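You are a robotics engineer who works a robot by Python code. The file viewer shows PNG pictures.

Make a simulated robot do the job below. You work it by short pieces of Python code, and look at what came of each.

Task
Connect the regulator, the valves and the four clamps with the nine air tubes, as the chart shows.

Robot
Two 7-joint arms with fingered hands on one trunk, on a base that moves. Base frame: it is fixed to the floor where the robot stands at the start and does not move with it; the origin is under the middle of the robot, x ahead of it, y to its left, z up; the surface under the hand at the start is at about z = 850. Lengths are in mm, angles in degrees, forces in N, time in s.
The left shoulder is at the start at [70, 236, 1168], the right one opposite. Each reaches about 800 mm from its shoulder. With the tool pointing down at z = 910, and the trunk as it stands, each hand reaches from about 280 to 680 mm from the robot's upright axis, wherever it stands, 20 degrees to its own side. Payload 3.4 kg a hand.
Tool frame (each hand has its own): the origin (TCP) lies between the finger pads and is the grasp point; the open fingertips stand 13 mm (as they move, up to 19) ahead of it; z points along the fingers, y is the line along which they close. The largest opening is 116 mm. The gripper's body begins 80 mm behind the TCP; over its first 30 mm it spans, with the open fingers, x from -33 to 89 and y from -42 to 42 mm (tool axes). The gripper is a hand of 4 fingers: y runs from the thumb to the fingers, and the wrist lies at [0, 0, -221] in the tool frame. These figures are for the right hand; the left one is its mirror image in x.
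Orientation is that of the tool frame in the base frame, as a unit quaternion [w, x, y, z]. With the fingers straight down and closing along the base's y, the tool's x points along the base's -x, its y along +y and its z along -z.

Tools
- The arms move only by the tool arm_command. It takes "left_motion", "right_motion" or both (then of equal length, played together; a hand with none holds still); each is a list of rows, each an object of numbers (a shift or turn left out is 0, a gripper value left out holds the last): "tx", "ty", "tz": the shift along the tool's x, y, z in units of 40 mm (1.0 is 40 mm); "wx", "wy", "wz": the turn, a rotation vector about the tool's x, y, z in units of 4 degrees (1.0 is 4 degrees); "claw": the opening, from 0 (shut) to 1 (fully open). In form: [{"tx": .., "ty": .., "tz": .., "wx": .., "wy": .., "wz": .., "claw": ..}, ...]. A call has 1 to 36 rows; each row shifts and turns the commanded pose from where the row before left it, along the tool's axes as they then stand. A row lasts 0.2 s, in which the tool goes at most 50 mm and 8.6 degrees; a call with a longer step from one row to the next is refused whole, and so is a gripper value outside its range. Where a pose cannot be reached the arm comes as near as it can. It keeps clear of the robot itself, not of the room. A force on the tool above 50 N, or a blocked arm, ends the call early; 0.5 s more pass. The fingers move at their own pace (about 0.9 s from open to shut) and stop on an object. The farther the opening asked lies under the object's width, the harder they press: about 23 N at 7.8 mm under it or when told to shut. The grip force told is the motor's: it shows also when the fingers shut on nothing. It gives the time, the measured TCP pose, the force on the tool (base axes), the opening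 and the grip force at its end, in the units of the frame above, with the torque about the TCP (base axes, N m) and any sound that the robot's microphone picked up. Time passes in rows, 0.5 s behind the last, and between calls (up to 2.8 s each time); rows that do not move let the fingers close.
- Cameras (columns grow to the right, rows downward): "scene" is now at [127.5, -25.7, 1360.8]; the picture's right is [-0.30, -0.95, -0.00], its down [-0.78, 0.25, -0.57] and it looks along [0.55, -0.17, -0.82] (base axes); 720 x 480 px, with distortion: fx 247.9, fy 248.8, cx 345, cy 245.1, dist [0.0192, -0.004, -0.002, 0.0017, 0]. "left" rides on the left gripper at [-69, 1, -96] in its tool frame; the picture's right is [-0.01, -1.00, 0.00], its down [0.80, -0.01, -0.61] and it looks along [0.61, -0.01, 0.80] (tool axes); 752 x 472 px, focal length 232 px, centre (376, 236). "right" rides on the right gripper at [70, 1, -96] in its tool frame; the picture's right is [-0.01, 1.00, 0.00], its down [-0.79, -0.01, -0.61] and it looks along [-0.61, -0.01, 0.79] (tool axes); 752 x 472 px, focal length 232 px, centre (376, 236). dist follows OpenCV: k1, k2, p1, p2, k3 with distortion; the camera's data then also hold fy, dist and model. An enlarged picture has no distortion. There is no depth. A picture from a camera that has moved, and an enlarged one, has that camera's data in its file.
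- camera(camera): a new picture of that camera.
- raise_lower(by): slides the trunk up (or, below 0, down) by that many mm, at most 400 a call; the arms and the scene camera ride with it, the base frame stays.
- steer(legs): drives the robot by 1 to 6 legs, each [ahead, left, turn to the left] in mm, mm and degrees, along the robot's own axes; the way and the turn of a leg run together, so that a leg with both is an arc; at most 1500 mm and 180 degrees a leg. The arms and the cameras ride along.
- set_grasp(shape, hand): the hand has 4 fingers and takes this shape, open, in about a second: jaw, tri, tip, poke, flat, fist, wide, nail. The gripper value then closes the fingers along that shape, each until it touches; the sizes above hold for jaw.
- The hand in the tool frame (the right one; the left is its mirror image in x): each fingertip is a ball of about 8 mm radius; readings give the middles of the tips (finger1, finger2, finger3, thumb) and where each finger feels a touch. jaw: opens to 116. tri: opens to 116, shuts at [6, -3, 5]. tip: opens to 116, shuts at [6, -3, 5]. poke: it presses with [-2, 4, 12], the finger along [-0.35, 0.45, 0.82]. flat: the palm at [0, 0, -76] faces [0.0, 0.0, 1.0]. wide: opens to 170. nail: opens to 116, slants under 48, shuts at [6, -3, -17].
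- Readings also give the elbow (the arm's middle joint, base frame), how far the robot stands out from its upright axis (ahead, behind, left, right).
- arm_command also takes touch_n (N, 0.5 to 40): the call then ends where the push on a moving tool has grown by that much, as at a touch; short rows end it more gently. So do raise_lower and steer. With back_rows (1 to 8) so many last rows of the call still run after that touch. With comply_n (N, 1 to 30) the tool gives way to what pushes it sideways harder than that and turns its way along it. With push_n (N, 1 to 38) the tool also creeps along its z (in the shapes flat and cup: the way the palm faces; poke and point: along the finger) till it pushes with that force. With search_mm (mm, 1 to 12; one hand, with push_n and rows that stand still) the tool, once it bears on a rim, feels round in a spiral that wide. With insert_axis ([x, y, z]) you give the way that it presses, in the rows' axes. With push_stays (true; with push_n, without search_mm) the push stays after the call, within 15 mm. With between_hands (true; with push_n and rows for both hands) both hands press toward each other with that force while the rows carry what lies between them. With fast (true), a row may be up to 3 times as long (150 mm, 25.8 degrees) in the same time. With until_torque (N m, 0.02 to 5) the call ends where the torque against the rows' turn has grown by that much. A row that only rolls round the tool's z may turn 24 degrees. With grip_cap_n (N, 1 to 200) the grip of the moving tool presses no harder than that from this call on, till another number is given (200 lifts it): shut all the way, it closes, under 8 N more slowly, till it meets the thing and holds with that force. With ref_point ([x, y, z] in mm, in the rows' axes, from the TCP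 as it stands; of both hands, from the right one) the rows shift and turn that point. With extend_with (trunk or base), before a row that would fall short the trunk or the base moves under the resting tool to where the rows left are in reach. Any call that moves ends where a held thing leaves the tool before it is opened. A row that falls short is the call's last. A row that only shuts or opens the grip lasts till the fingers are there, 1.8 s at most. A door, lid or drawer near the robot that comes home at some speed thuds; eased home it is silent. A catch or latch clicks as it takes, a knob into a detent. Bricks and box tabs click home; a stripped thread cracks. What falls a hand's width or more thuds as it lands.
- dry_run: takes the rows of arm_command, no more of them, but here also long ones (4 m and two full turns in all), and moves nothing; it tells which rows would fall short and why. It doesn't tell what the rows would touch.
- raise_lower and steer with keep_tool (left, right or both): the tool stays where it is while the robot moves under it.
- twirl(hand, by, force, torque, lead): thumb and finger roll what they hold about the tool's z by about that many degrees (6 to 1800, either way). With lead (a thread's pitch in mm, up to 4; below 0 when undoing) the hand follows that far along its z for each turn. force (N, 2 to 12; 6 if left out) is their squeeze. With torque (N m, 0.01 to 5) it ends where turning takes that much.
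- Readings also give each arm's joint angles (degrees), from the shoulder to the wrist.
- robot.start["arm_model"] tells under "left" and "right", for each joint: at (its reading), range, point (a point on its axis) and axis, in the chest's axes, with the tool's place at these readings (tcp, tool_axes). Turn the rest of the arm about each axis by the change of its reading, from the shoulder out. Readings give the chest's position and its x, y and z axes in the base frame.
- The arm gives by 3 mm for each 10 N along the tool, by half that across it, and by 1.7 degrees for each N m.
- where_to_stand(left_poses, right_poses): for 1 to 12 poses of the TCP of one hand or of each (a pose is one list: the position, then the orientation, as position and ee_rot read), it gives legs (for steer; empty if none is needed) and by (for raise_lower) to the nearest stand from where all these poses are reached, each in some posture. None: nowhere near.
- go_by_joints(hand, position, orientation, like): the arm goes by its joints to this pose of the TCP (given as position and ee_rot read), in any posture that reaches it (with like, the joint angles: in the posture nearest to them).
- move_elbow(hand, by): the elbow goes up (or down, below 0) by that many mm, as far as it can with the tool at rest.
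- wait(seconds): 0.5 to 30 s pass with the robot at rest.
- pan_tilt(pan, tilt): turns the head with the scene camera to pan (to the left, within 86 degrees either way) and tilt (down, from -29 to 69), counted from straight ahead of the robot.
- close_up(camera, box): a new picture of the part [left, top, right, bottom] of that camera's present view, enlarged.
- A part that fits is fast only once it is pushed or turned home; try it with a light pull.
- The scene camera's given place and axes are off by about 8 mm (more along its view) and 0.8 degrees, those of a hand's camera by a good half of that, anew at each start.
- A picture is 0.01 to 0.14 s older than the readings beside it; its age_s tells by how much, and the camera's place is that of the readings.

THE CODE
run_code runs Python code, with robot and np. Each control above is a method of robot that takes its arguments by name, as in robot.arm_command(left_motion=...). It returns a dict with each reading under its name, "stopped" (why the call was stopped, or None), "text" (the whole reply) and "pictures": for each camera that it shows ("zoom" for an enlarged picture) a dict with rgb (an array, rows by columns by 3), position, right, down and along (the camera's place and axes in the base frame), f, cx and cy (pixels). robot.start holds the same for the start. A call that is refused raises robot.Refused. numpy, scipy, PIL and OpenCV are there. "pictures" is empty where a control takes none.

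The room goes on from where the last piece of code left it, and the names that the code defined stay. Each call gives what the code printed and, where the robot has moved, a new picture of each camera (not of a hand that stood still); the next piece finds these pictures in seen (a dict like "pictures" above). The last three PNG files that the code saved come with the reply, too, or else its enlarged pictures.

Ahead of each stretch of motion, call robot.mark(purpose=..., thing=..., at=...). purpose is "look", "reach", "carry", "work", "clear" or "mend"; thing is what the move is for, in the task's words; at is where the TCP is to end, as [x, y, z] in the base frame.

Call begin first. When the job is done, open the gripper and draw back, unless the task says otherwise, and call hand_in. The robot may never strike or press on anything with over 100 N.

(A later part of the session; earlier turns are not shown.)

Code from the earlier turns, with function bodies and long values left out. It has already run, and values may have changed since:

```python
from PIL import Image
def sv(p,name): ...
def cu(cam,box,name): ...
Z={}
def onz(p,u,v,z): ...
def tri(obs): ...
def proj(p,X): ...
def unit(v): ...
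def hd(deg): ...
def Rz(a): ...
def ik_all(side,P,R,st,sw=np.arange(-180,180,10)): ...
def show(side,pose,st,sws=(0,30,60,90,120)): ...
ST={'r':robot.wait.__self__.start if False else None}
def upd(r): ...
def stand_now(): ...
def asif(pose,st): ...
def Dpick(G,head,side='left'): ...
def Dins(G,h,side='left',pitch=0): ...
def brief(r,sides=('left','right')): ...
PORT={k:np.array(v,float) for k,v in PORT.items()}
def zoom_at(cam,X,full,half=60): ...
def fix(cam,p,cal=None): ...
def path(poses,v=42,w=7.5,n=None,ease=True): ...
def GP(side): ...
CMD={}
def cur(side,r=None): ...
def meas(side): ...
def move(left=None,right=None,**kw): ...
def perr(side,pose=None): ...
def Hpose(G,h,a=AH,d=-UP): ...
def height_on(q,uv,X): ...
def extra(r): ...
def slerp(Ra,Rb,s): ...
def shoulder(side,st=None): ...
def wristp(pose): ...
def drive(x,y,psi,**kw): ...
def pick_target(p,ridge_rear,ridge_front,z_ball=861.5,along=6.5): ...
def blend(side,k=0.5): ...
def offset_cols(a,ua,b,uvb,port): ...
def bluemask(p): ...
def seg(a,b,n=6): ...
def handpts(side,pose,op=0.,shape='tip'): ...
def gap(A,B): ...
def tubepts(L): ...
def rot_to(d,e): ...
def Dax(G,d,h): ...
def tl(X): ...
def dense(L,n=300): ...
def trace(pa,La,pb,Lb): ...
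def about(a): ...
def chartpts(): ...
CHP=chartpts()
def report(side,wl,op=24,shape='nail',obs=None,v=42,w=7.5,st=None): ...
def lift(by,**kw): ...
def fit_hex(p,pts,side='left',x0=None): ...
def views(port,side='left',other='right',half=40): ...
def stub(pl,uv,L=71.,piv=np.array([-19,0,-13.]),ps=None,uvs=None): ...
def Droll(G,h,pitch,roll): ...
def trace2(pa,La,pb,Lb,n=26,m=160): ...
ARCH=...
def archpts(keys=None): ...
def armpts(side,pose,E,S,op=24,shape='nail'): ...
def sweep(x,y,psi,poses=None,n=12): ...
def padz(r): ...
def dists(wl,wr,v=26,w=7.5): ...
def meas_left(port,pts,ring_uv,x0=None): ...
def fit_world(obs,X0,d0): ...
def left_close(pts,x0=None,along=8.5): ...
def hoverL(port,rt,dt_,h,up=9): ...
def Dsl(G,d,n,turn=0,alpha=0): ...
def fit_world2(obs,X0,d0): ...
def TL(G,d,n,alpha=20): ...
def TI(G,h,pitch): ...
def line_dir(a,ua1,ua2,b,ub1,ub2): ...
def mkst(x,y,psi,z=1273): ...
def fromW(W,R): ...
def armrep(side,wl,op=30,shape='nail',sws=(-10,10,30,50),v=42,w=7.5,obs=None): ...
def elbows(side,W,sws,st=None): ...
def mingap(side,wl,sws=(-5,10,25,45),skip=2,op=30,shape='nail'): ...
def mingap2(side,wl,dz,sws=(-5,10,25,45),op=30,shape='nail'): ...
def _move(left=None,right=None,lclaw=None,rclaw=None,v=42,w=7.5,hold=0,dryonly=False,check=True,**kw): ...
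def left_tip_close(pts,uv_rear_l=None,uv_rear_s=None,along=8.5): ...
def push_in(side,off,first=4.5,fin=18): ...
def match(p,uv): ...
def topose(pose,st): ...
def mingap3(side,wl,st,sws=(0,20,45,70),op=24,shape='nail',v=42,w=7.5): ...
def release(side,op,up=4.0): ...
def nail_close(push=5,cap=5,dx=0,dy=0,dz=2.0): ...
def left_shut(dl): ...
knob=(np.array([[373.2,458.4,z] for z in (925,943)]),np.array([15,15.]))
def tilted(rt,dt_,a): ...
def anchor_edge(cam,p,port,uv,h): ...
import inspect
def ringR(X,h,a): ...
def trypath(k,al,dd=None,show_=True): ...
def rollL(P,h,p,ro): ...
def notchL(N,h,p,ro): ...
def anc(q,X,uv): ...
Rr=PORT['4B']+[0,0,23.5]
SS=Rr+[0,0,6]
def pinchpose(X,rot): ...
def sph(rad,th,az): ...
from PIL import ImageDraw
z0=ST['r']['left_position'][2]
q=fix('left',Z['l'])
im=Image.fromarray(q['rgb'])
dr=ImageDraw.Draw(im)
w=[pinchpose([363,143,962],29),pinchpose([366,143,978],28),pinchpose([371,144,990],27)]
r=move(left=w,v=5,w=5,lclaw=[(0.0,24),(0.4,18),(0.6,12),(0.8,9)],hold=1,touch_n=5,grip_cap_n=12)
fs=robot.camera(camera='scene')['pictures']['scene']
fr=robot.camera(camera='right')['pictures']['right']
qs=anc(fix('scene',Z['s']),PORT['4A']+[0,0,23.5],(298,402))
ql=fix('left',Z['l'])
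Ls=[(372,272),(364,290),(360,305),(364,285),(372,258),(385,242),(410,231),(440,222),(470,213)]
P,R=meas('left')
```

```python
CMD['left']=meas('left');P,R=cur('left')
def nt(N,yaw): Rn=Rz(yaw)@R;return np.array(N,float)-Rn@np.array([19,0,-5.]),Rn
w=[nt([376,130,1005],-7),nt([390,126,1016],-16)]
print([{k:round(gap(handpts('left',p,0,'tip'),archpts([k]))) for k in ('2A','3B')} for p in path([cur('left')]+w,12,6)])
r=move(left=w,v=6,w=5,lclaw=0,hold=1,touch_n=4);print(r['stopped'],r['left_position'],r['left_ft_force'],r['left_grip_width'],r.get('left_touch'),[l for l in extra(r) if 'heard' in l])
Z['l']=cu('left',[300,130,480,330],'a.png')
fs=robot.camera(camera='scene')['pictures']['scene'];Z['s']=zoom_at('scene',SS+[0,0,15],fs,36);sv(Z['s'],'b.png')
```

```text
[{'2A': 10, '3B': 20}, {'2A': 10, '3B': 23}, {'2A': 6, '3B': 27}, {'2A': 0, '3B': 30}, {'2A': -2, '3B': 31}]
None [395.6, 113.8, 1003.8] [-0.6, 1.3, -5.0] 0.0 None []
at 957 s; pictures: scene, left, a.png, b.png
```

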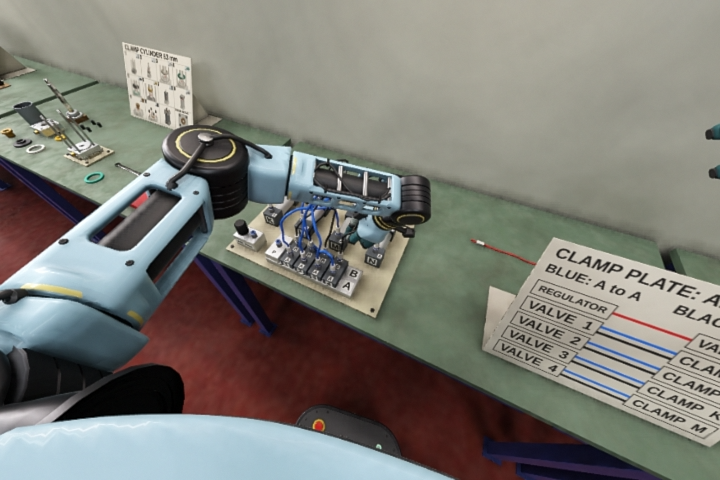

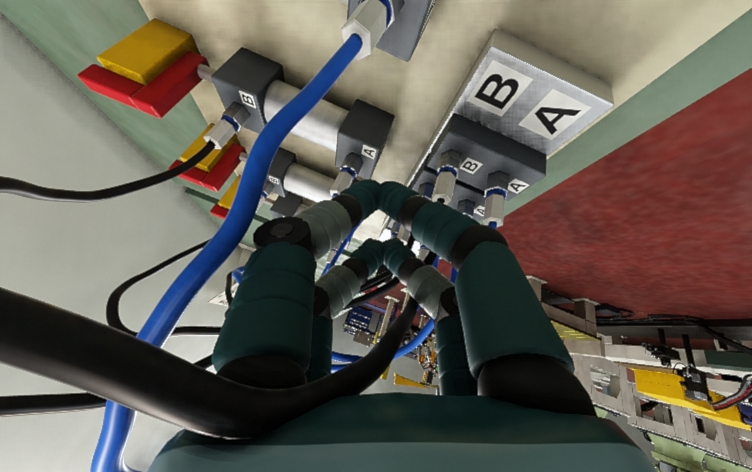

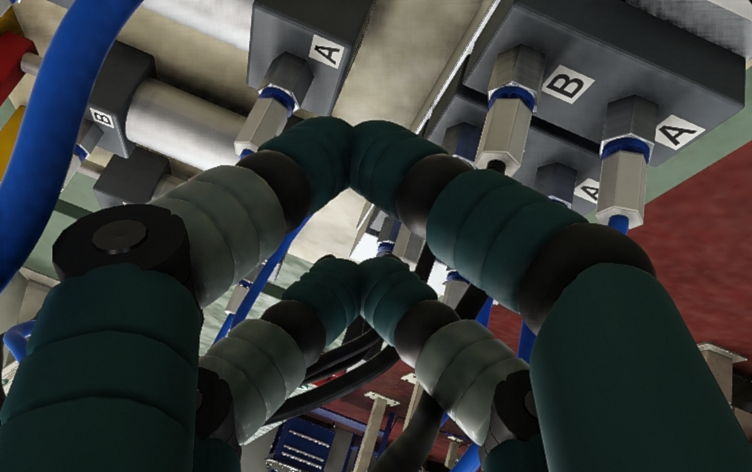

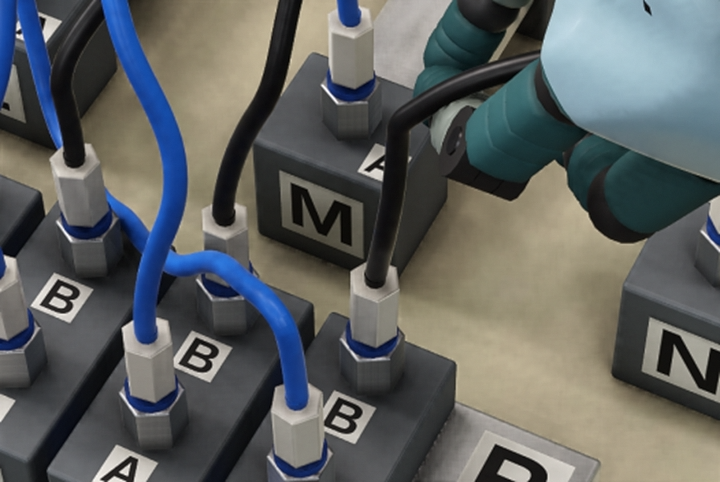

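```python
blend('left',0.9);P,R=cur('left')
robot.mark(purpose='clear',thing='black tube at valve 4 port B',at=[345,10,1090])
w0=[(P+[-16,-3,-5],R)]
r=move(left=w0,v=6,lclaw=50,hold=1,check=False);print(r['left_ft_force'])
Z['l']=cu('left',[226,100,526,440],'a.png')
P,R=cur('left');w=[(P+[-10,-45,35],R),(P+[-35,-95,85],Rz(-12)@R)]
mingap3('left',[cur('left')]+w,stand_now(),sws=(70,95),op=50,shape='tip',v=15,w=6)
r=move(left=w,v=14,w=6,hold=2,touch_n=4);print(r['stopped']);brief(r,['left'])
fs=robot.camera(camera='scene')['pictures']['scene'];Z['s']=cu('scene',[280,150,430,290],'b.png')
fr=robot.camera(camera='right')['pictures']['right'];Z['r']=zoom_at('right',[420,100,1020],fr,110);sv(Z['r'],'c.png')
```

```text
[0.5, 0.3, 0.3]
11 rows; chart [180. 180.] loops [-6. -6.] wall 481 wrist 452 469
None
t 964.4 stopped: None | base [-125.9, -16.9, 3.0] chest z 1283.4
  left [344.2, 14.2, 1085.8] F [-0.1, 0.4, -0.2] w 49.8 gf 0.1 q [ 100.    1. -101.   90.   78. -102.   80.] E [ 204.  217. 1327.]
  > left joints allow a turn about the tool's z of: [250.0, -90.0]
  > stops so far: 1, the hardest at 51 N
at 964 s; pictures: scene, left, a.png, b.png, c.png
```

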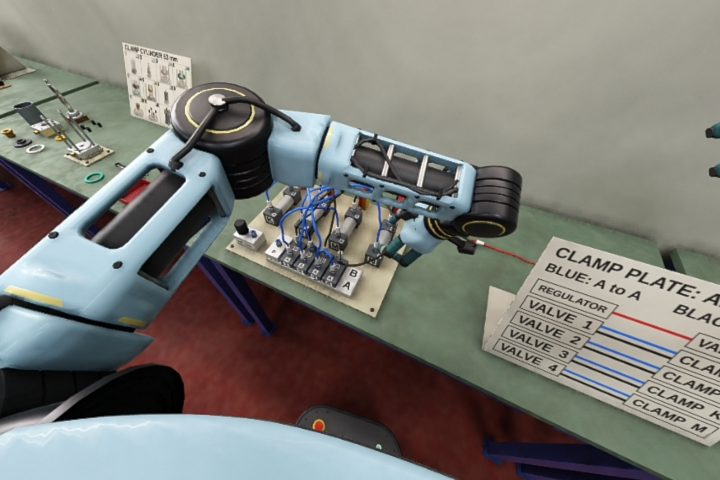

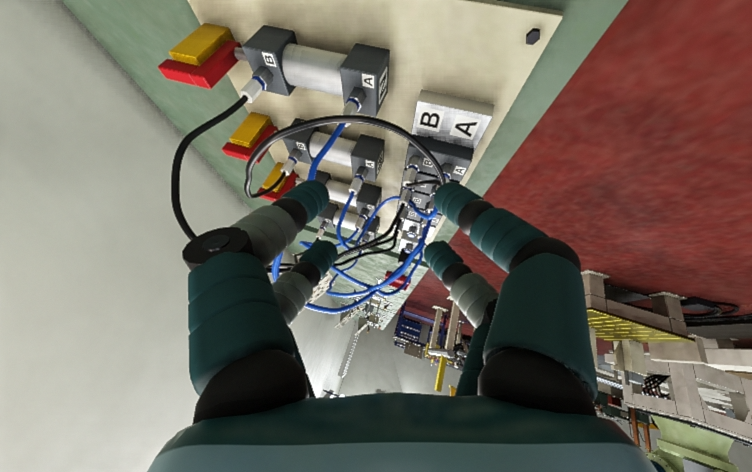

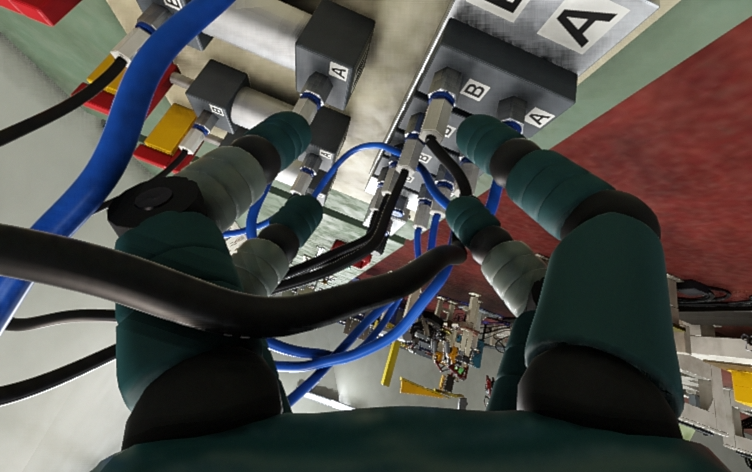

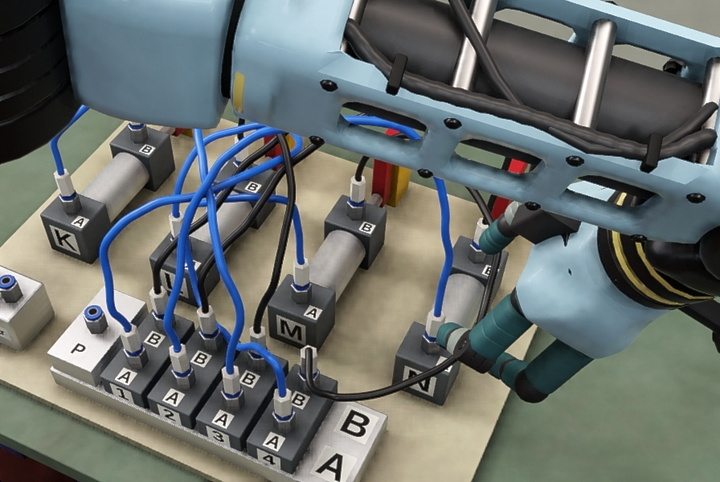

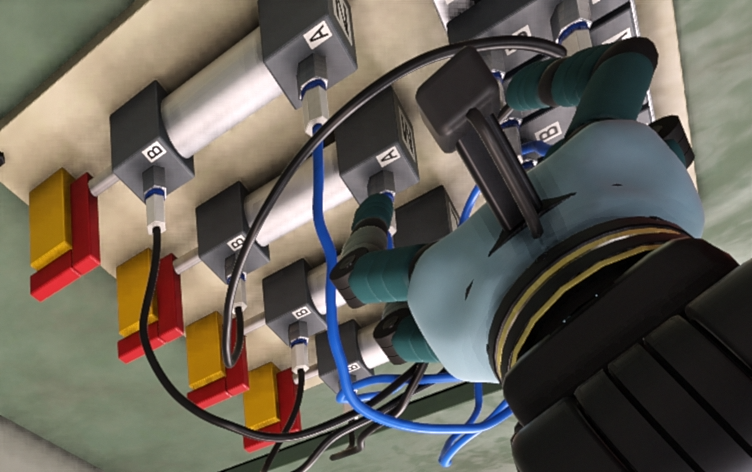

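```python
Z['s']=cu('scene',[325,245,375,290],'a.png')
Z['l']=cu('left',[385,140,465,215],'b.png')
```

```text
at 964 s; pictures: a.png, b.png
```

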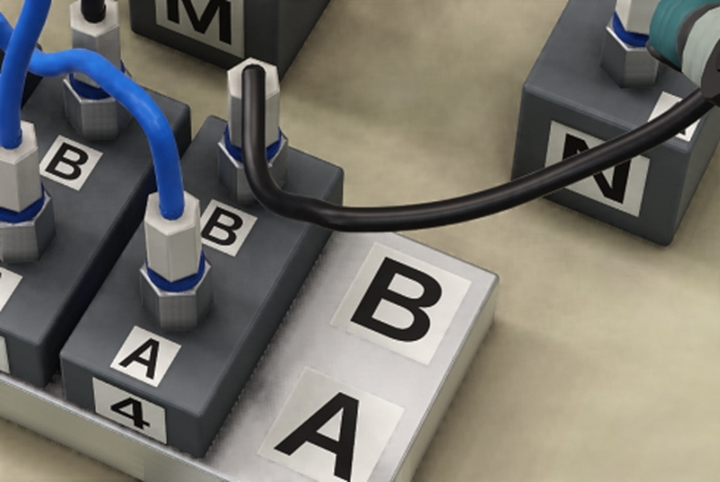

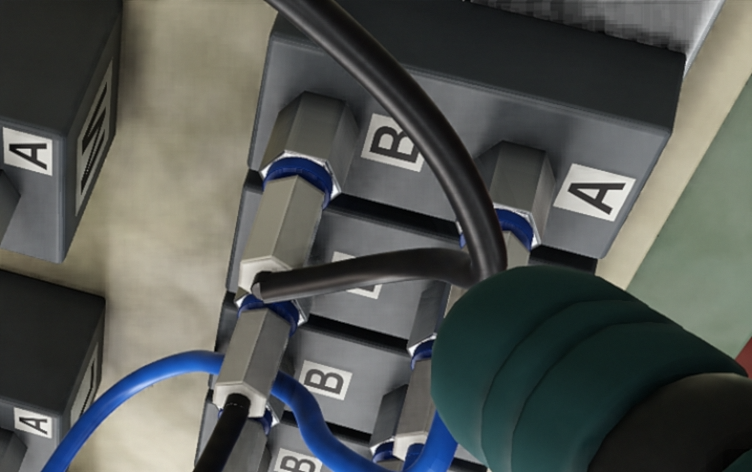

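```python
qs=anc(fix('scene',Z['s']),PORT['4A']+[0,0,23.5],(172,208));ql=anc(fix('left',Z['l']),Rr,(266,277))
print(height_on(qs,(253,77),PORT['4B']))
Ls=[(254,72),(254,120),(256,165),(268,192),(295,209),(330,217),(390,220),(450,208),(520,190),(600,158),(690,110)]
Ll=[(262,287),(330,277),(400,265),(440,265),(475,272),(487,262),(482,228),(460,170),(420,110),(360,55),(295,2)]
for uv in dense(Ll,18):
    B=dense(Ls,300);es=[(tri([(ql,*uv),(qs,*bb)])[1][0],i) for i,bb in enumerate(B)];loc=[es[i] for i in range(len(es)) if (i==0 or es[i][0]<es[i-1][0]) and (i==len(es)-1 or es[i][0]<=es[i+1][0]) and es[i][0]<0.8]
    print(np.round(uv),[(np.round(B[i]).tolist(),tri([(ql,*uv),(qs,*B[i])])[0].round().tolist()) for e,i in loc[:3]])
qr=fix('right',Z['r']);fl=fix('left',robot.camera(camera='left')['pictures']['left'])
Lr=[(560,50),(510,43),(450,50),(400,70),(350,105),(300,160),(265,210),(240,260),(228,310),(228,355)]
Lf=[(443,180),(432,158),(410,137),(380,123),(345,118),(310,123),(275,137),(253,157),(247,180),(250,195)]
for uv in dense(Lr,12):
    B=dense(Lf,200);o=min((tri([(qr,*uv),(fl,*bb)])[1][0],i) for i,bb in enumerate(B));print(np.round(uv),np.round(B[o[1]]),tri([(qr,*uv),(fl,*B[o[1]])]))
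```

```text
shift [ 0.4 -0.   0.2]
shift [ 0.1 -0.4 -0.5]
[ 0.1 -0.3 24.6]
[262. 287.] [([254.0, 72.0], [364.0, 143.0, 952.0])]
[295. 282.] [([254.0, 97.0], [358.0, 141.0, 951.0])]
[328. 277.] [([254.0, 122.0], [351.0, 139.0, 950.0])]
[361. 272.] [([255.0, 147.0], [345.0, 136.0, 949.0])]
[393. 266.] [([258.0, 169.0], [339.0, 134.0, 949.0]), ([683.0, 114.0], [330.0, 37.0, 1030.0])]
[426. 265.] [([267.0, 190.0], [333.0, 129.0, 951.0]), ([646.0, 133.0], [327.0, 43.0, 1023.0])]
[459. 269.] [([291.0, 206.0], [327.0, 121.0, 957.0]), ([609.0, 153.0], [323.0, 50.0, 1018.0])]
[487. 261.] [([340.0, 218.0], [322.0, 108.0, 966.0]), ([544.0, 181.0], [321.0, 62.0, 1005.0])]
[482. 228.] [([379.0, 219.0], [324.0, 99.0, 967.0]), ([396.0, 219.0], [323.0, 95.0, 970.0]), ([403.0, 217.0], [323.0, 93.0, 972.0])]
[470. 197.] [([390.0, 220.0], [327.0, 97.0, 963.0])]
[457. 166.] [([390.0, 220.0], [331.0, 98.0, 956.0])]
[439. 138.] [([390.0, 220.0], [335.0, 99.0, 950.0])]
[420. 111.] [([390.0, 220.0], [339.0, 100.0, 943.0])]
[396.  88.] [([379.0, 219.0], [345.0, 104.0, 934.0]), ([394.0, 219.0], [344.0, 100.0, 938.0]), ([401.0, 218.0], [344.0, 99.0, 940.0])]
[372.  66.] [([352.0, 218.0], [351.0, 113.0, 920.0]), ([535.0, 184.0], [344.0, 68.0, 968.0])]
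[347.  44.] [([323.0, 216.0], [359.0, 123.0, 905.0]), ([561.0, 173.0], [347.0, 62.0, 970.0])]
[321.  23.] [([303.0, 211.0], [368.0, 131.0, 891.0]), ([592.0, 161.0], [351.0, 56.0, 974.0])]
[295.   2.] [([289.0, 205.0], [376.0, 138.0, 878.0]), ([612.0, 151.0], [354.0, 52.0, 975.0])]
[560.  50.] [278. 136.] (array([ 275.71, -125.77, 1172.63]), [0.02, 0.02])
[514.  44.] [247. 181.] (array([ 287.38, -115.71, 1152.24]), [0.04, 0.04])
[467.  48.] [420. 146.] (array([349.05,  67.9 , 964.38]), [0.3, 0.3])
[423.  61.] [402. 133.] (array([366.18,  55.54, 964.94]), [0.29, 0.29])
[382.  83.] [380. 123.] (array([380.77,  37.46, 977.91]), [0.17, 0.17])
[345. 111.] [356. 120.] (array([399.74,  33.83, 981.71]), [0.09, 0.09])
[313. 145.] [329. 120.] (array([ 413.25,   22.3 , 1000.22]), [0.12, 0.12])
[285. 182.] [303. 126.] (array([ 431.54,   22.58, 1009.38]), [0.09, 0.09])
[260. 221.] [443. 180.] (array([ 314.12, -212.15, 1242.64]), [0.05, 0.05])
[239. 263.] [261. 150.] (array([ 475.92,   42.49, 1022.43]), [0.01, 0.01])
[228. 308.] [250. 170.] (array([ 500.86,   66.1 , 1028.71]), [0.13, 0.13])
[228. 355.] [249. 192.] (array([ 530.79,  108.02, 1029.88]), [0.12, 0.12])
at 964 s; pictures: none, as the robot has not moved
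```

```python
ARCH['4B']=np.array([(364,144,952),(339,134,949),(327,121,957),(324,99,967),(345,68,966),(366,56,966),(400,34,982),(432,23,1009),(476,42,1022),(501,66,1029),(531,108,1030),(555,131,1016),(560,157,977)],float)
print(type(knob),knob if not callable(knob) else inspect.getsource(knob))
qd=fix('left',Z['red'])
pts=[onz(qd,*uv,z) for uv,z in (((82,387),853),((116,369),857),((161,349),857),((250,310),853),((340,262),853),((410,240),853),((470,197),853),((597,126),857),((637,107),857),((661,93),853))]
print(np.round(pts));print('between sleeves',sum(np.linalg.norm(pts[i+1]-pts[i]) for i in range(2,7)))
Z['s']=cu('scene',[225,205,305,275],'a.png')
```

```text
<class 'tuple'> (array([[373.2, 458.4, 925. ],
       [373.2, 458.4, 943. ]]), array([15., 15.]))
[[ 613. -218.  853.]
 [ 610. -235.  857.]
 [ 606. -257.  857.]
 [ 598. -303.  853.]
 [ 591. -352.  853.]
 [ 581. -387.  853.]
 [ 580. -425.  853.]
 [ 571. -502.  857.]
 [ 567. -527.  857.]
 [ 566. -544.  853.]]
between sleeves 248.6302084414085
at 964 s; pictures: a.png
```

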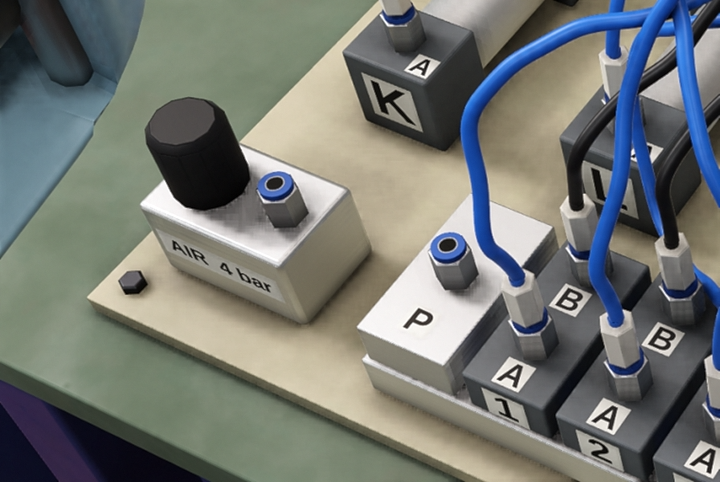

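```python
q=anc(fix('scene',Z['s']),PORT['R'],(275.5,184))
for z in (945,950,955,960): c=onz(q,181,121,z);print(z,c.round(1),np.linalg.norm(onz(q,146,127,z)-onz(q,216,114,z)).round(1))
print('foot',onz(q,208,207,905).round(1),onz(q,249,172,905).round(1))
KN=np.array([373.2,458.4]);
def kgap(A):
    dr_=np.maximum(np.linalg.norm(A[0][:,:2]-KN,axis=1)-17,0);dz=np.maximum(A[0][:,2]-956,0);return (np.hypot(dr_,dz)-A[1]).min()
for a_ in (40,48):
  for h in (0,10,20,30,40,50,60,75,90):
    Hh=Hpose(PORT['R']+[0,0,14],h,a_);print('right a',a_,'h',h,'knob shut',round(kgap(handpts('right',Hh,10,'tip'))),'open',round(kgap(handpts('right',(Hh[0]+[0,0,3],Hh[1]),22,'tip'))),{k:round(gap(handpts('right',Hh,22,'tip'),archpts([k]))) for k in ('1A','1B','3A','2A')})
RT=np.array([PORT['R']+[0,0,z] for z in range(0,90,8)]);RT=(RT,np.r_[[7]*4,[3]*(len(RT)-4)])
for h in (-20,-30,-40,-50,-60):
    Hh=TI(PORT['P']+[0,0,14],h,26);A=handpts('left',Hh,22,'tip');print('left h',h,'knob',round(kgap(A)),'R tube',round(gap(A,RT)),{k:round(gap(A,archpts([k]))) for k in ('1A','1B','3A')})
```

```text
shift [0.4 0.4 0.5]
945 [372.  457.2 945. ] 28.4
950 [368.5 453.1 950. ] 28.2
955 [365.1 449.  955. ] 27.9
960 [361.6 444.8 960. ] 27.6
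foot [359.7 450.7 905. ] [383.  444.8 905. ]
right a 40 h 0 knob shut 0 open -4 {'1A': 70, '1B': 87, '3A': 70, '2A': 115}
right a 40 h 10 knob shut 4 open 0 {'1A': 65, '1B': 81, '3A': 67, '2A': 110}
right a 40 h 20 knob shut 6 open 2 {'1A': 63, '1B': 75, '3A': 64, '2A': 108}
right a 40 h 30 knob shut 4 open 4 {'1A': 54, '1B': 70, '3A': 63, '2A': 100}
right a 40 h 40 knob shut 3 open 6 {'1A': 43, '1B': 68, '3A': 63, '2A': 90}
right a 40 h 50 knob shut 3 open 6 {'1A': 29, '1B': 67, '3A': 58, '2A': 69}
right a 40 h 60 knob shut 3 open 6 {'1A': 12, '1B': 57, '3A': 40, '2A': 45}
right a 40 h 75 knob shut 3 open 7 {'1A': -7, '1B': 34, '3A': 1, '2A': 12}
right a 40 h 90 knob shut 3 open 7 {'1A': -14, '1B': 10, '3A': -36, '2A': -5}
right a 48 h 0 knob shut -1 open -5 {'1A': 70, '1B': 85, '3A': 67, '2A': 115}
right a 48 h 10 knob shut 3 open -1 {'1A': 66, '1B': 81, '3A': 64, '2A': 111}
right a 48 h 20 knob shut 4 open 2 {'1A': 66, '1B': 76, '3A': 61, '2A': 110}
right a 48 h 30 knob shut 0 open 2 {'1A': 60, '1B': 72, '3A': 60, '2A': 107}
right a 48 h 40 knob shut -1 open 2 {'1A': 51, '1B': 71, '3A': 58, '2A': 99}
right a 48 h 50 knob shut -1 open 2 {'1A': 40, '1B': 72, '3A': 52, '2A': 80}
right a 48 h 60 knob shut -1 open 2 {'1A': 24, '1B': 66, '3A': 46, '2A': 61}
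right a 48 h 75 knob shut -1 open 3 {'1A': 6, '1B': 38, '3A': 13, '2A': 37}
right a 48 h 90 knob shut -1 open 3 {'1A': 15, '1B': 17, '3A': -17, '2A': 25}
left h -20 knob 48 R tube 20 {'1A': 0, '1B': 24, '3A': 91}
left h -30 knob 41 R tube 12 {'1A': 8, '1B': 25, '3A': 89}
left h -40 knob 38 R tube 7 {'1A': 13, '1B': 26, '3A': 80}
left h -50 knob 34 R tube 5 {'1A': 16, '1B': 29, '3A': 73}
left h -60 knob 29 R tube -1 {'1A': 17, '1B': 33, '3A': 66}
at 964 s; pictures: none, as the robot has not moved
```

```python
def kgap(A):
    dr_=np.maximum(np.linalg.norm(A[0][:,:2]-KN,axis=1)-15.5,0);dz=np.maximum(A[0][:,2]-947,0);return (np.hypot(dr_,dz)-A[1]).min()
G=np.array([607.6,-248.,861.5]);HEAD=80
for st in [(55,-105,-27,1275),(70,-160,-25,1275),(80,-200,-20,1275),(60,-180,-30,1275),(90,-140,-35,1275),(80,-230,-15,1275),(50,-150,-35,1275)]:
    print(st,'edge clr',round(230+0.135*st[1]-st[0]),'S',shoulder('left',st).round())
    for dz in (0,135):
        p=Dpick(G+[0,0,dz],HEAD);out=[]
        for o in ik_all('left',*p,st,np.array([45,70,95])):
            if o[1][5]>0: continue
            A=armpts('left',p,o[2],o[4],24,'nail');out.append((int(o[0]),int(o[1][5]),int(gap(A,archpts())),int(gap(A,CHP))))
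        print('   dz',dz,'W',round(np.linalg.norm(wristp(p)-shoulder('left',st))),out)
```

```text
(55, -105, -27, 1275) edge clr 161 S [ 223.   76. 1275.]
   dz 0 W 554 [(45, -83, 40, 102), (70, -76, 47, 108), (95, -67, 62, 110)]
   dz 135 W 518 [(45, -103, 39, 124), (70, -92, 41, 140), (95, -80, 84, 141)]
(70, -160, -25, 1275) edge clr 138 S [ 232.   27. 1275.]
   dz 0 W 519 [(45, -88, 26, 108), (70, -79, 27, 116), (95, -67, 45, 120)]
   dz 135 W 480 [(45, -107, 32, 123), (70, -94, 25, 141), (95, -79, 82, 141)]
(80, -200, -20, 1275) edge clr 123 S [ 225.    0. 1275.]
   dz 0 W 509 [(45, -89, 29, 105), (70, -79, 32, 114), (95, -67, 49, 118)]
   dz 135 W 470 [(45, -108, 34, 119), (70, -95, 28, 140), (95, -79, 85, 141)]
(60, -180, -30, 1275) edge clr 146 S [ 237.   -8. 1275.]
   dz 0 W 495 [(45, -91, 20, 109), (70, -80, 20, 118), (95, -66, 42, 123)]
   dz 135 W 455 [(45, -109, 32, 121), (70, -95, 20, 141), (95, -79, 83, 141)]
(90, -140, -35, 1275) edge clr 121 S [ 282.   16. 1275.]
   dz 0 W 477 [(45, -92, 2, 123), (70, -81, -12, 130), (95, -66, 35, 133)]
   dz 135 W 435 [(45, -111, 0, 133), (70, -96, 8, 141), (95, -79, 85, 141)]
(80, -230, -15, 1275) edge clr 119 S [ 207.  -18. 1275.]
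   dz 0 W 514 [(45, -89, 40, 99), (70, -79, 40, 107), (95, -67, 61, 111)]
   dz 135 W 475 [(45, -108, 41, 114), (70, -95, 42, 134), (95, -79, 91, 141)]
(50, -150, -35, 1275) edge clr 160 S [ 242.    6. 1275.]
   dz 0 W 500 [(45, -90, 20, 111), (70, -80, 16, 120), (95, -67, 40, 124)]
   dz 135 W 460 [(45, -109, 28, 124), (70, -95, 18, 141), (95, -79, 82, 141)]
at 964 s; pictures: none, as the robot has not moved
```

```python
stP=(65,-225,-15,1277);blend('left',0.9)
hp=Dins(G+[-10,-10,375],-100,pitch=70);lp=asif(hp,stP);print(lp[0].round(),lp[1][:,2].round(2),wristp(lp).round());show('left',hp,stP,(70,95))
P,R=cur('left');wl=[(P+[5,15,95],slerp(R,lp[1],0.45)),lp]
move(left=wl,dryonly=True);mingap3('left',[cur('left')]+wl,stand_now(),sws=(70,95),op=50,shape='tip')
sweep(*stP[:3],poses={'left':lp})
dn=[Dins(G+[0,-5,250],-100,pitch=80),Dpick(G+[0,0,135],HEAD)];mingap3('left',[hp]+dn,stP,sws=(45,70,95))
```

```text
[ 398.   93. 1233.] [ 0.05 -0.34 -0.94] [ 387.  168. 1441.]
    70 [  92.   28.  -64.   78.   98. -100.   58.] E [ 463.   25. 1299.] clr 216
    70 [  92.   28.  -64.   78.  -82.  100. -122.] E [ 463.   25. 1299.] clr 216
    95 [111.  32. -92.  78. 117. -86.  54.] E [ 447.   43. 1363.] clr 216
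    95 [ 111.   32.  -92.   78.  -62.   86. -126.] E [ 447.   43. 1363.] clr 216
8 rows; every row is in reach
9 rows; chart [179. 179.] loops [54. 54.] wall 456 wrist 445 484
left chart 180.0 loops 93.0 lowest 1225.0
right chart 210.0 loops 413.0 lowest 1225.0
8 rows; chart [112. 112. 112.] loops [45. 55. 98.] wall 201 wrist 477 490
at 964 s; pictures: scene
```

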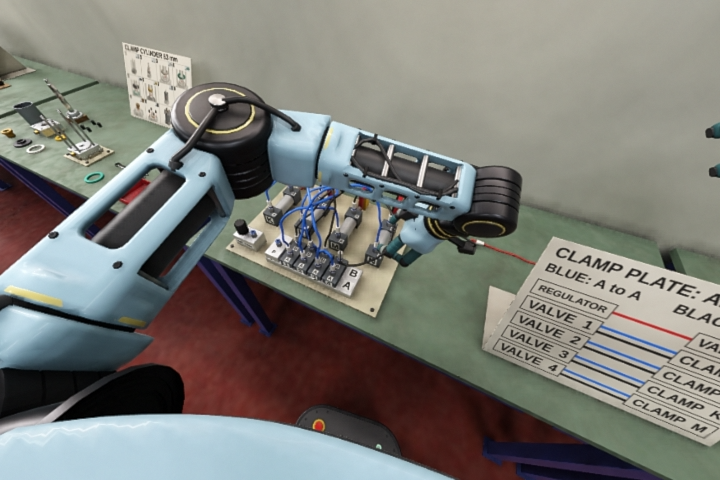

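```python
robot.mark(purpose='reach',thing='red tube for regulator to P',at=[604,-267,844])
r=move(left=wl);brief(r,['left'])
Z['top']=robot.camera(camera='left')['pictures']['left'];sv(Z['top'],'c.png')
r=upd(robot.set_grasp(shape='nail',hand='left'))
r=drive(*stP[:3]);brief(r);blend('left',0.95);blend('right',0.95)
mingap3('left',[cur('left')]+dn,stand_now(),sws=(45,70,95))
r=move(left=dn,lclaw=21,hold=1);brief(r,['left']);perr('left')
Z['p']=cu('left',[339,155,419,205],'a.png')
```

```text
t 966.6 stopped: None | base [-125.9, -16.9, 3.0] chest z 1277.8
  left [395.6, 94.7, 1234.7] F [-0.9, -0.3, -0.2] w 49.8 gf 0.0 q [ 97.  31. -70.  79. 103. -97.  58.] E [ 171.  354. 1317.]
  > left joints allow a turn about the tool's z of: [230.0, -120.0]
  > stops so far: 1, the hardest at 51 N
t 970.3 stopped: None | base [67.7, -223.5, -14.6] chest z 1277.4
  left [600.3, -275.1, 1232.7] F [-0.5, -0.5, 0.8] w 115.0 gf 0.1 q [ 97.  31. -70.  79. 103. -97.  58.] E [ 467.   39. 1318.]
  right [424.3, -609.9, 1353.3] F [0.7, -0.6, 0.5] w 33.8 gf 0.1 q [ 94.  78. -45. 112. 108. -91. -83.] E [  84. -745. 1301.]
  > stops so far: 1, the hardest at 51 N
9 rows; chart [112. 112. 112.] loops [43. 50. 95.] wall 201 wrist 473 487
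t 972.6 stopped: None | base [67.7, -223.5, -14.6] chest z 1279.7
  left [605.7, -267.1, 980.1] F [0.6, -0.1, 0.6] w 20.3 gf 0.2 q [ 80.  24. -89.  78.  81. -85.  59.] E [ 470.    2. 1235.]
  > left joints allow a turn about the tool's z of: [230.0, -110.0]
  > stops so far: 1, the hardest at 51 N
  err left [ 1.4 -0.4  0.9] [0.2 0.1 0. ]
at 973 s; pictures: scene, right, left, c.png, a.png
```

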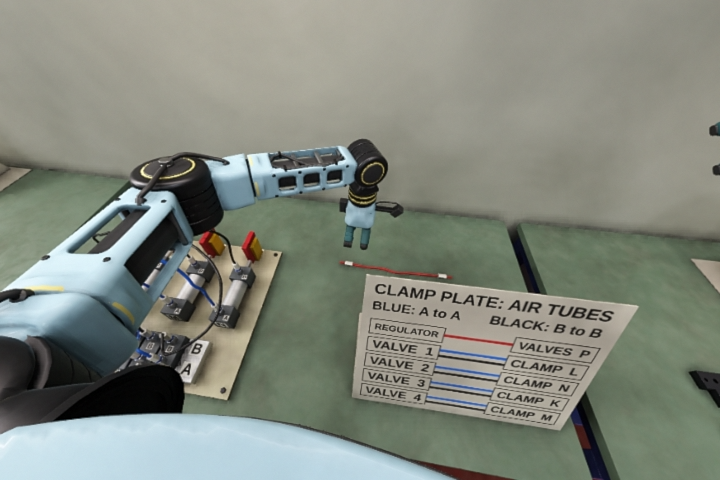

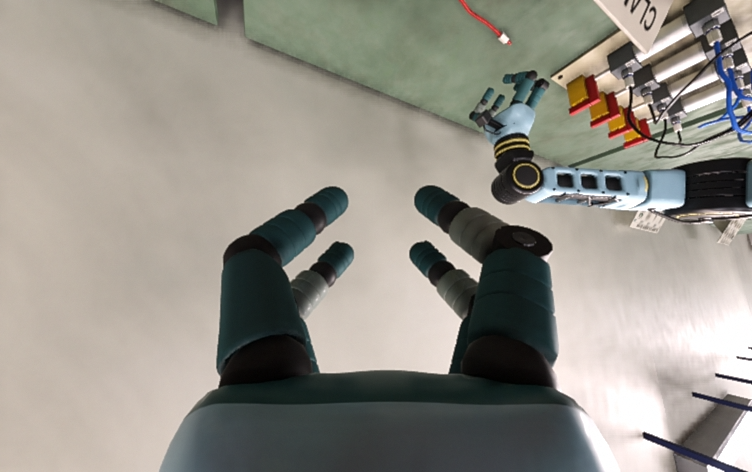

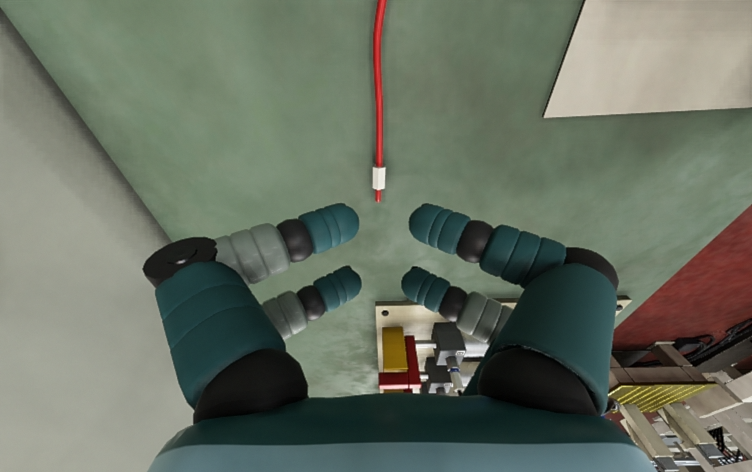

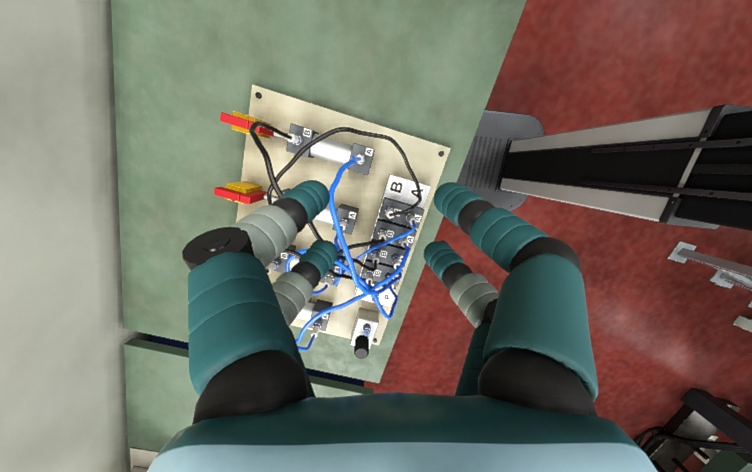

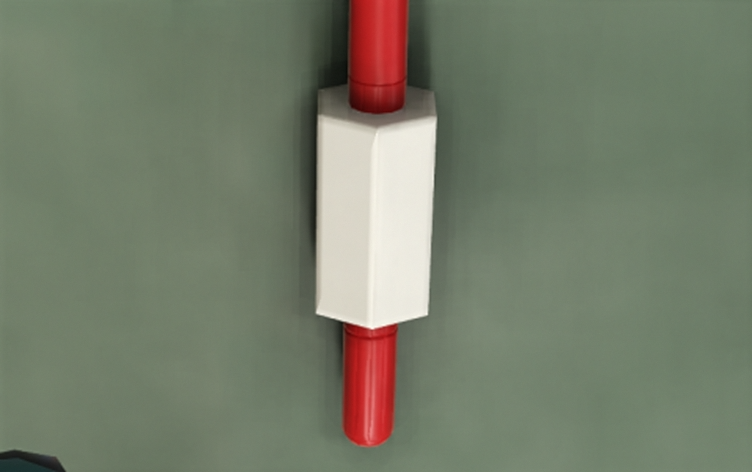

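```python
blend('left',0.9)
tg=pick_target(Z['p'],(377,127),(372,328),along=9);print(tg[0].round(1))
r=move(left=[(tg[0]+[0,0,35],tg[1]),(tg[0]+[0,0,3],tg[1])],v=30,hold=1);brief(r,['left']);perr('left')
Z['p1']=cu('left',[296,180,456,320],'a.png')
```

```text
sleeve len 22.1 pinch in tool [ 20.94   0.05 117.06] yaw 0.0
[ 605.8 -265.   844.2]
t 974.4 stopped: None | base [67.7, -223.5, -14.6] chest z 1270.4
  left [604.5, -264.7, 847.5] F [-0.2, -1.0, 0.8] w 20.3 gf 0.0 q [ 68.  18. -94.  65.  76. -72.  54.] E [ 452.  -20. 1172.]
  > left joints allow a turn about the tool's z of: [220.0, -120.0]
  > stops so far: 1, the hardest at 51 N
  err left [-1.3  0.3  0.3] [0.2 0.1 0.1]
at 974 s; pictures: scene, left, a.png
```

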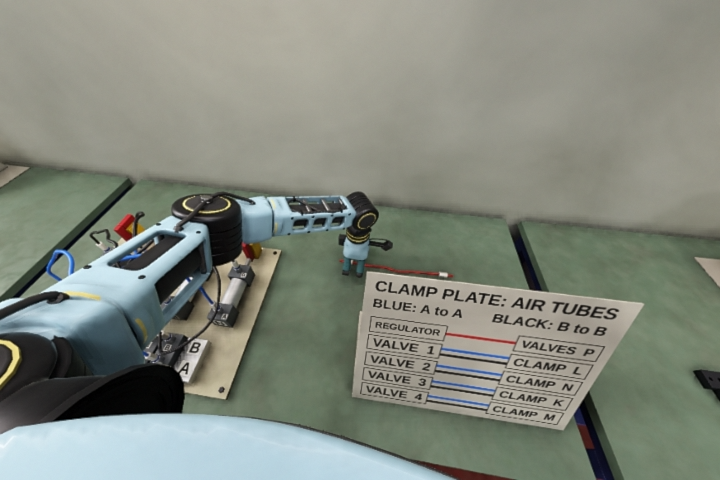

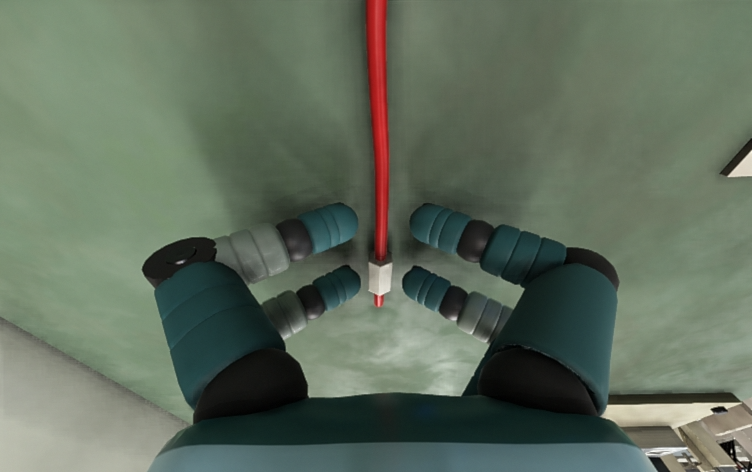

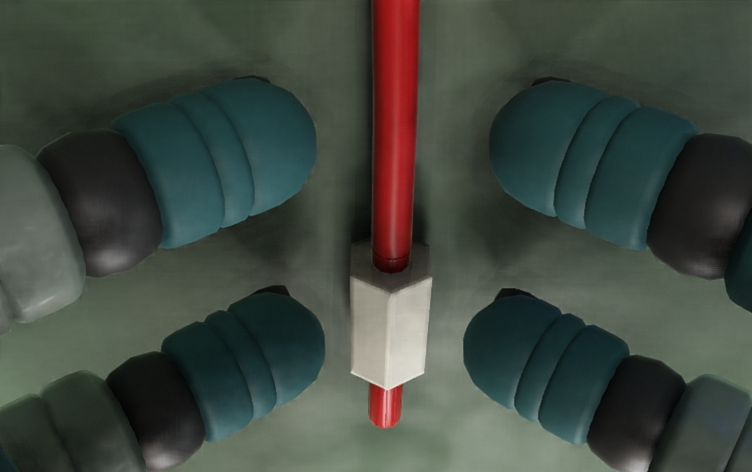

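```python
r=nail_close(dx=-1.8,dy=0.4,dz=2.5)
```

```text
press [605.3, -266.3, 841.1] [1.0, 1.2, 5.4] [[-18.1, 16.2, -9.0], [19.4, 16.4, -9.2], [19.0, -16.1, -7.8], [-13.9, -16.4, -8.1]]
 shut [605.3, -266.4, 840.8] [-0.12, 0.17, 5.64] 5.0 [[19.3, 11.8, -17.9], [18.9, -13.5, -17.9]] [[-17.4, 6.6, -8.4], [17.7, 6.4, -15.0], [18.7, -7.4, -15.8], [-14.6, -3.5, -9.4]]
 lift [603.7, -266.5, 863.8] 5.2 [[19.3, 11.8, -17.9], [18.6, -12.9, -18.4]] [None, [18.0, 6.3, -14.6], [18.7, -6.5, -15.3], None]
at 978 s; pictures: scene, left, b.png
```

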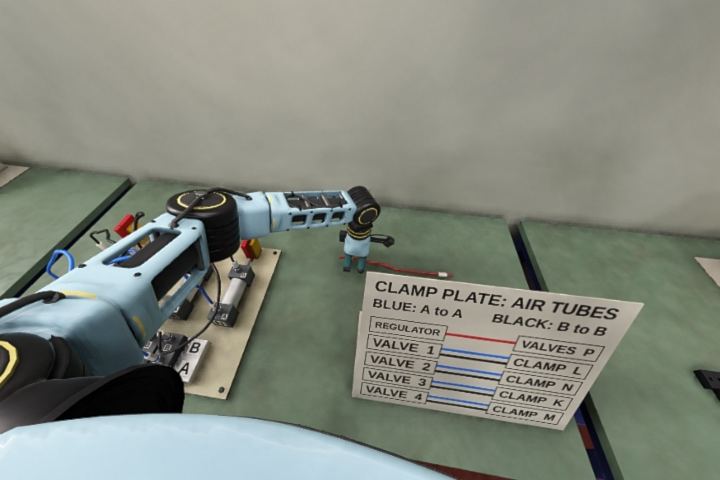

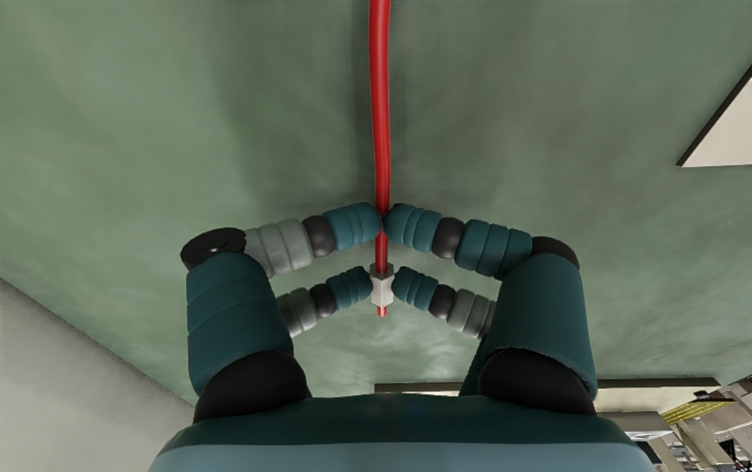

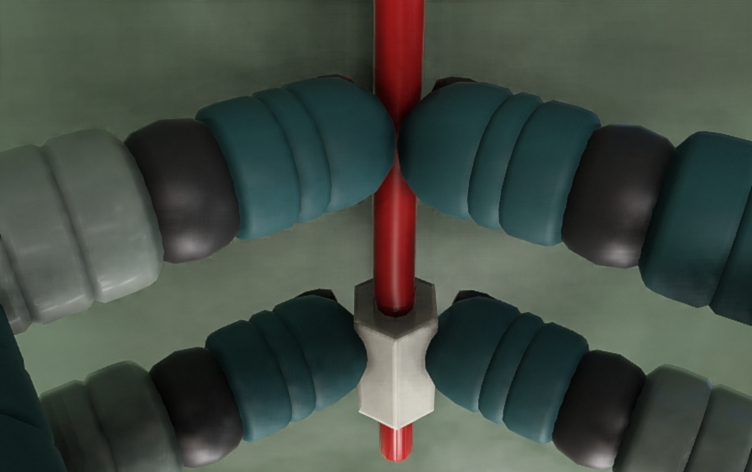

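```python
sF=(-110,380,10,1275)
GLp=Dins([400,520,1375],-45,pitch=35);fin=asif(GLp,sF);print((fin[0]+fin[1]@GP('left')).round())
wl=[Dins([603,-260,985],-100,pitch=82),Dins([596,-295,1180],-90,pitch=60),fin]
move(left=wl,v=33,w=6,dryonly=True);mingap3('left',[cur('left')]+wl,stand_now(),sws=(45,70,95),v=33,w=6)
sweep(*sF[:3],poses={'left':fin})
for nm,side,p in (('hand over','right',Hpose([506,414,1225],72)),('swap','right',Hpose([500,400,1320],72)),('R','right',Hpose(PORT['R']+[0,0,14],42)),('regrip','left',TI([380,520,1240],-45,45)),('wait','left',TI([412,538,1010],-50,26)),('P','left',TI(PORT['P']+[0,0,14],-38,26))):
    sol=[o for o in ik_all(side,*p,sF,np.array([20,45,70,95])) if o[1][5]<0]
    print(nm,'W',round(np.linalg.norm(wristp(p)-shoulder(side,sF))),[(int(o[0]),o[1][4:].round().astype(int).tolist(),int(gap(armpts(side,p,o[2],o[4],22,'tip'),archpts()))) for o in sol])
```

```text
[ 595. -310. 1373.]
17 rows; every row is in reach
18 rows; chart [ 95. 105. 109.] loops [29. 39. 68.] wall 202 wrist 439 515
left chart 264.0 loops 77.0 lowest 1215.0
right chart 210.0 loops 186.0 lowest 1215.0
hand over W 500 [(20, [55, -101, -117], 89), (45, [77, -88, -112], 105), (70, [97, -74, -111], 148), (95, [120, -61, -116], 158)]
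swap W 524 [(20, [59, -107, -116], 131), (45, [81, -95, -111], 148), (70, [103, -83, -112], 190), (95, [126, -72, -117], 234)]
R W 350 [(20, [15, -73, -83], 49), (45, [23, -67, -63], 49), (70, [28, -58, -42], 49), (95, [29, -49, -20], 49)]
regrip W 387 [(20, [53, -110, 87], 228), (45, [71, -93, 96], 228), (70, [87, -74, 100], 228), (95, [104, -55, 98], 228)]
wait W 405 [(20, [63, -65, 46], 120), (45, [75, -48, 54], 120), (70, [89, -29, 58], 120), (95, [118, -11, 46], 120)]
P W 405 [(20, [6, -40, 102], 12), (45, [0, -39, 132], 12), (70, [-6, -40, 161], 12), (95, [-11, -43, -171], 12)]
at 978 s; pictures: scene
```

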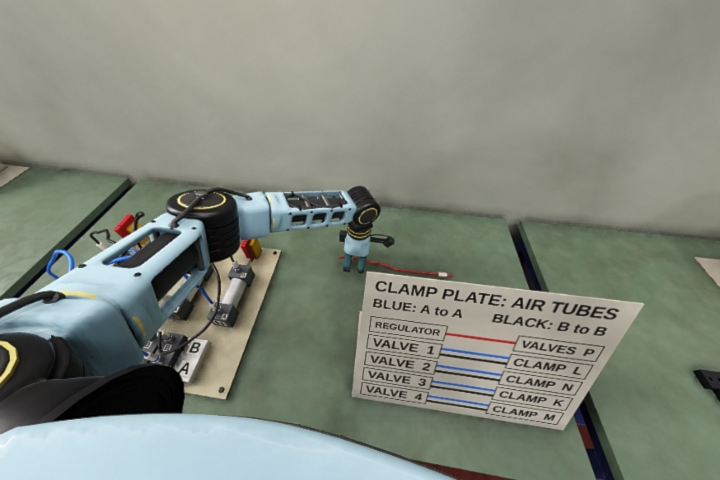

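```python
robot.mark(purpose='carry',thing='red tube for regulator to P',at=[410,510,1380])
r=move(left=wl,v=33,w=6,hold=2);brief(r,['left'])
Z['p2']=cu('left',[296,180,456,320],'b.png')
P,R=cur('left');Gl=P+R@GP('left');h=unit(R[:,2]*[1,1,0]);E=Gl+150*h+[0,0,-150];print(Gl.round(),E.round())
fs=robot.camera(camera='scene')['pictures']['scene'];fr=robot.camera(camera='right')['pictures']['right'];print(proj(fs,E),proj(fr,E))
```

```text
t 982.2 stopped: None | base [67.7, -223.5, -14.6] chest z 1271.6
  left [603.8, -332.2, 1378.3] F [-0.3, 0.3, -0.4] w 2.5 gf 5.0 q [ 98.  36. -57.  93.  94. -72.  96.] E [ 456.   64. 1320.]
  > left_touch: [-, [18.2, 6.6, -15.0], [17.5, -6.6, -14.6], -]
  > left joints allow a turn about the tool's z of: [260.0, -70.0]
  > stops so far: 1, the hardest at 51 N
[ 595. -310. 1373.] [ 647. -451. 1223.]
[461.46 136.91] [418.74 187.28]
at 983 s; pictures: scene, left, b.png
```

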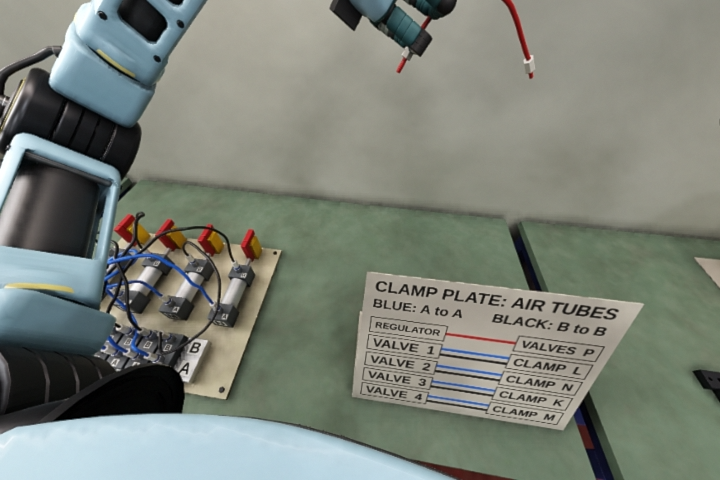

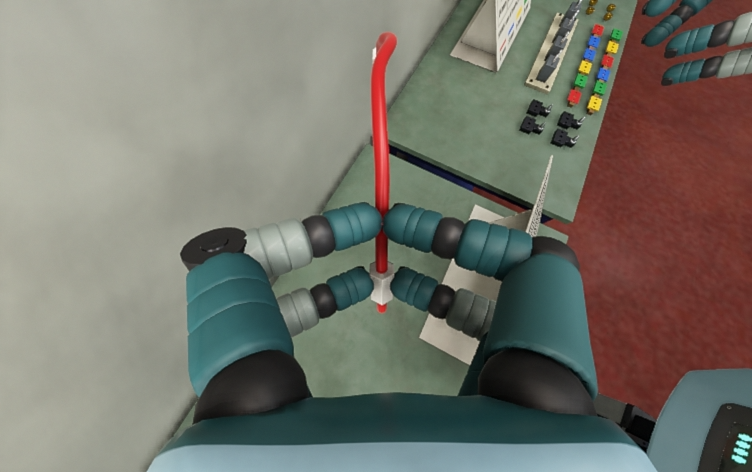

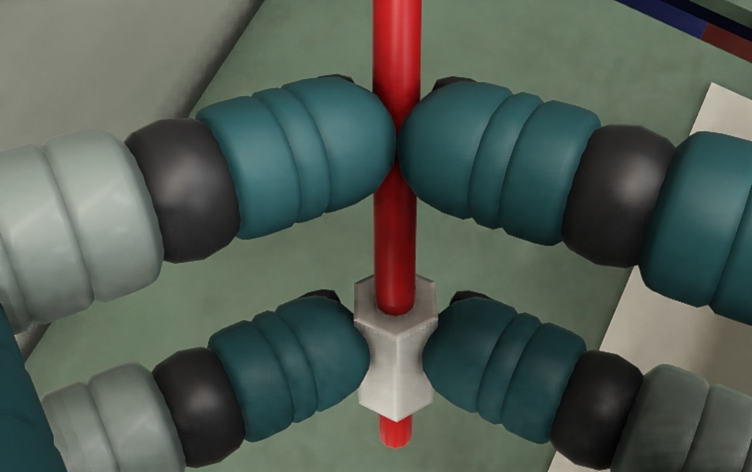

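```python
Xe,e=tri([(fix('scene',seen['scene']),529,65),(fix('left',seen['left']),375,52)]);print(Xe.round(),e,(Xe-Gl).round(),((Xe-Gl)@h).round())
El=R.T@(Xe-P)
r=drive(*sF[:3]);brief(r);blend('left',0.95);blend('right',0.95)
P,R=cur('left');E=P+R@El;print(E.round())
fs=robot.camera(camera='scene')['pictures']['scene'];Z['h1']=zoom_at('scene',E,fs,45);sv(Z['h1'],'a.png')
fr=robot.camera(camera='right')['pictures']['right'];Z['h2']=zoom_at('right',E,fr,55);sv(Z['h2'],'b.png')
```

```text
[ 677. -521. 1327.] [1.06, 1.06] [  82. -211.  -45.] 226.0
t 987.4 stopped: None | base [-104.6, 382.0, 9.8] chest z 1272.2
  left [426.8, 501.1, 1378.5] F [0.3, -1.5, -1.1] w 2.5 gf 5.1 q [ 98.  36. -57.  93.  94. -72.  96.] E [ 127.  805. 1321.]
  right [377.4, 173.7, 1352.8] F [0.0, -0.2, 0.5] w 33.8 gf 0.1 q [ 94.  77. -45. 112. 108. -92. -83.] E [ 128.  -86. 1298.]
  > left_touch: [-, [17.6, 6.1, -15.2], [18.3, -5.5, -15.6], -]
  > stops so far: 1, the hardest at 51 N
[ 571.  361. 1328.]
at 988 s; pictures: scene, right, left, a.png, b.png
```

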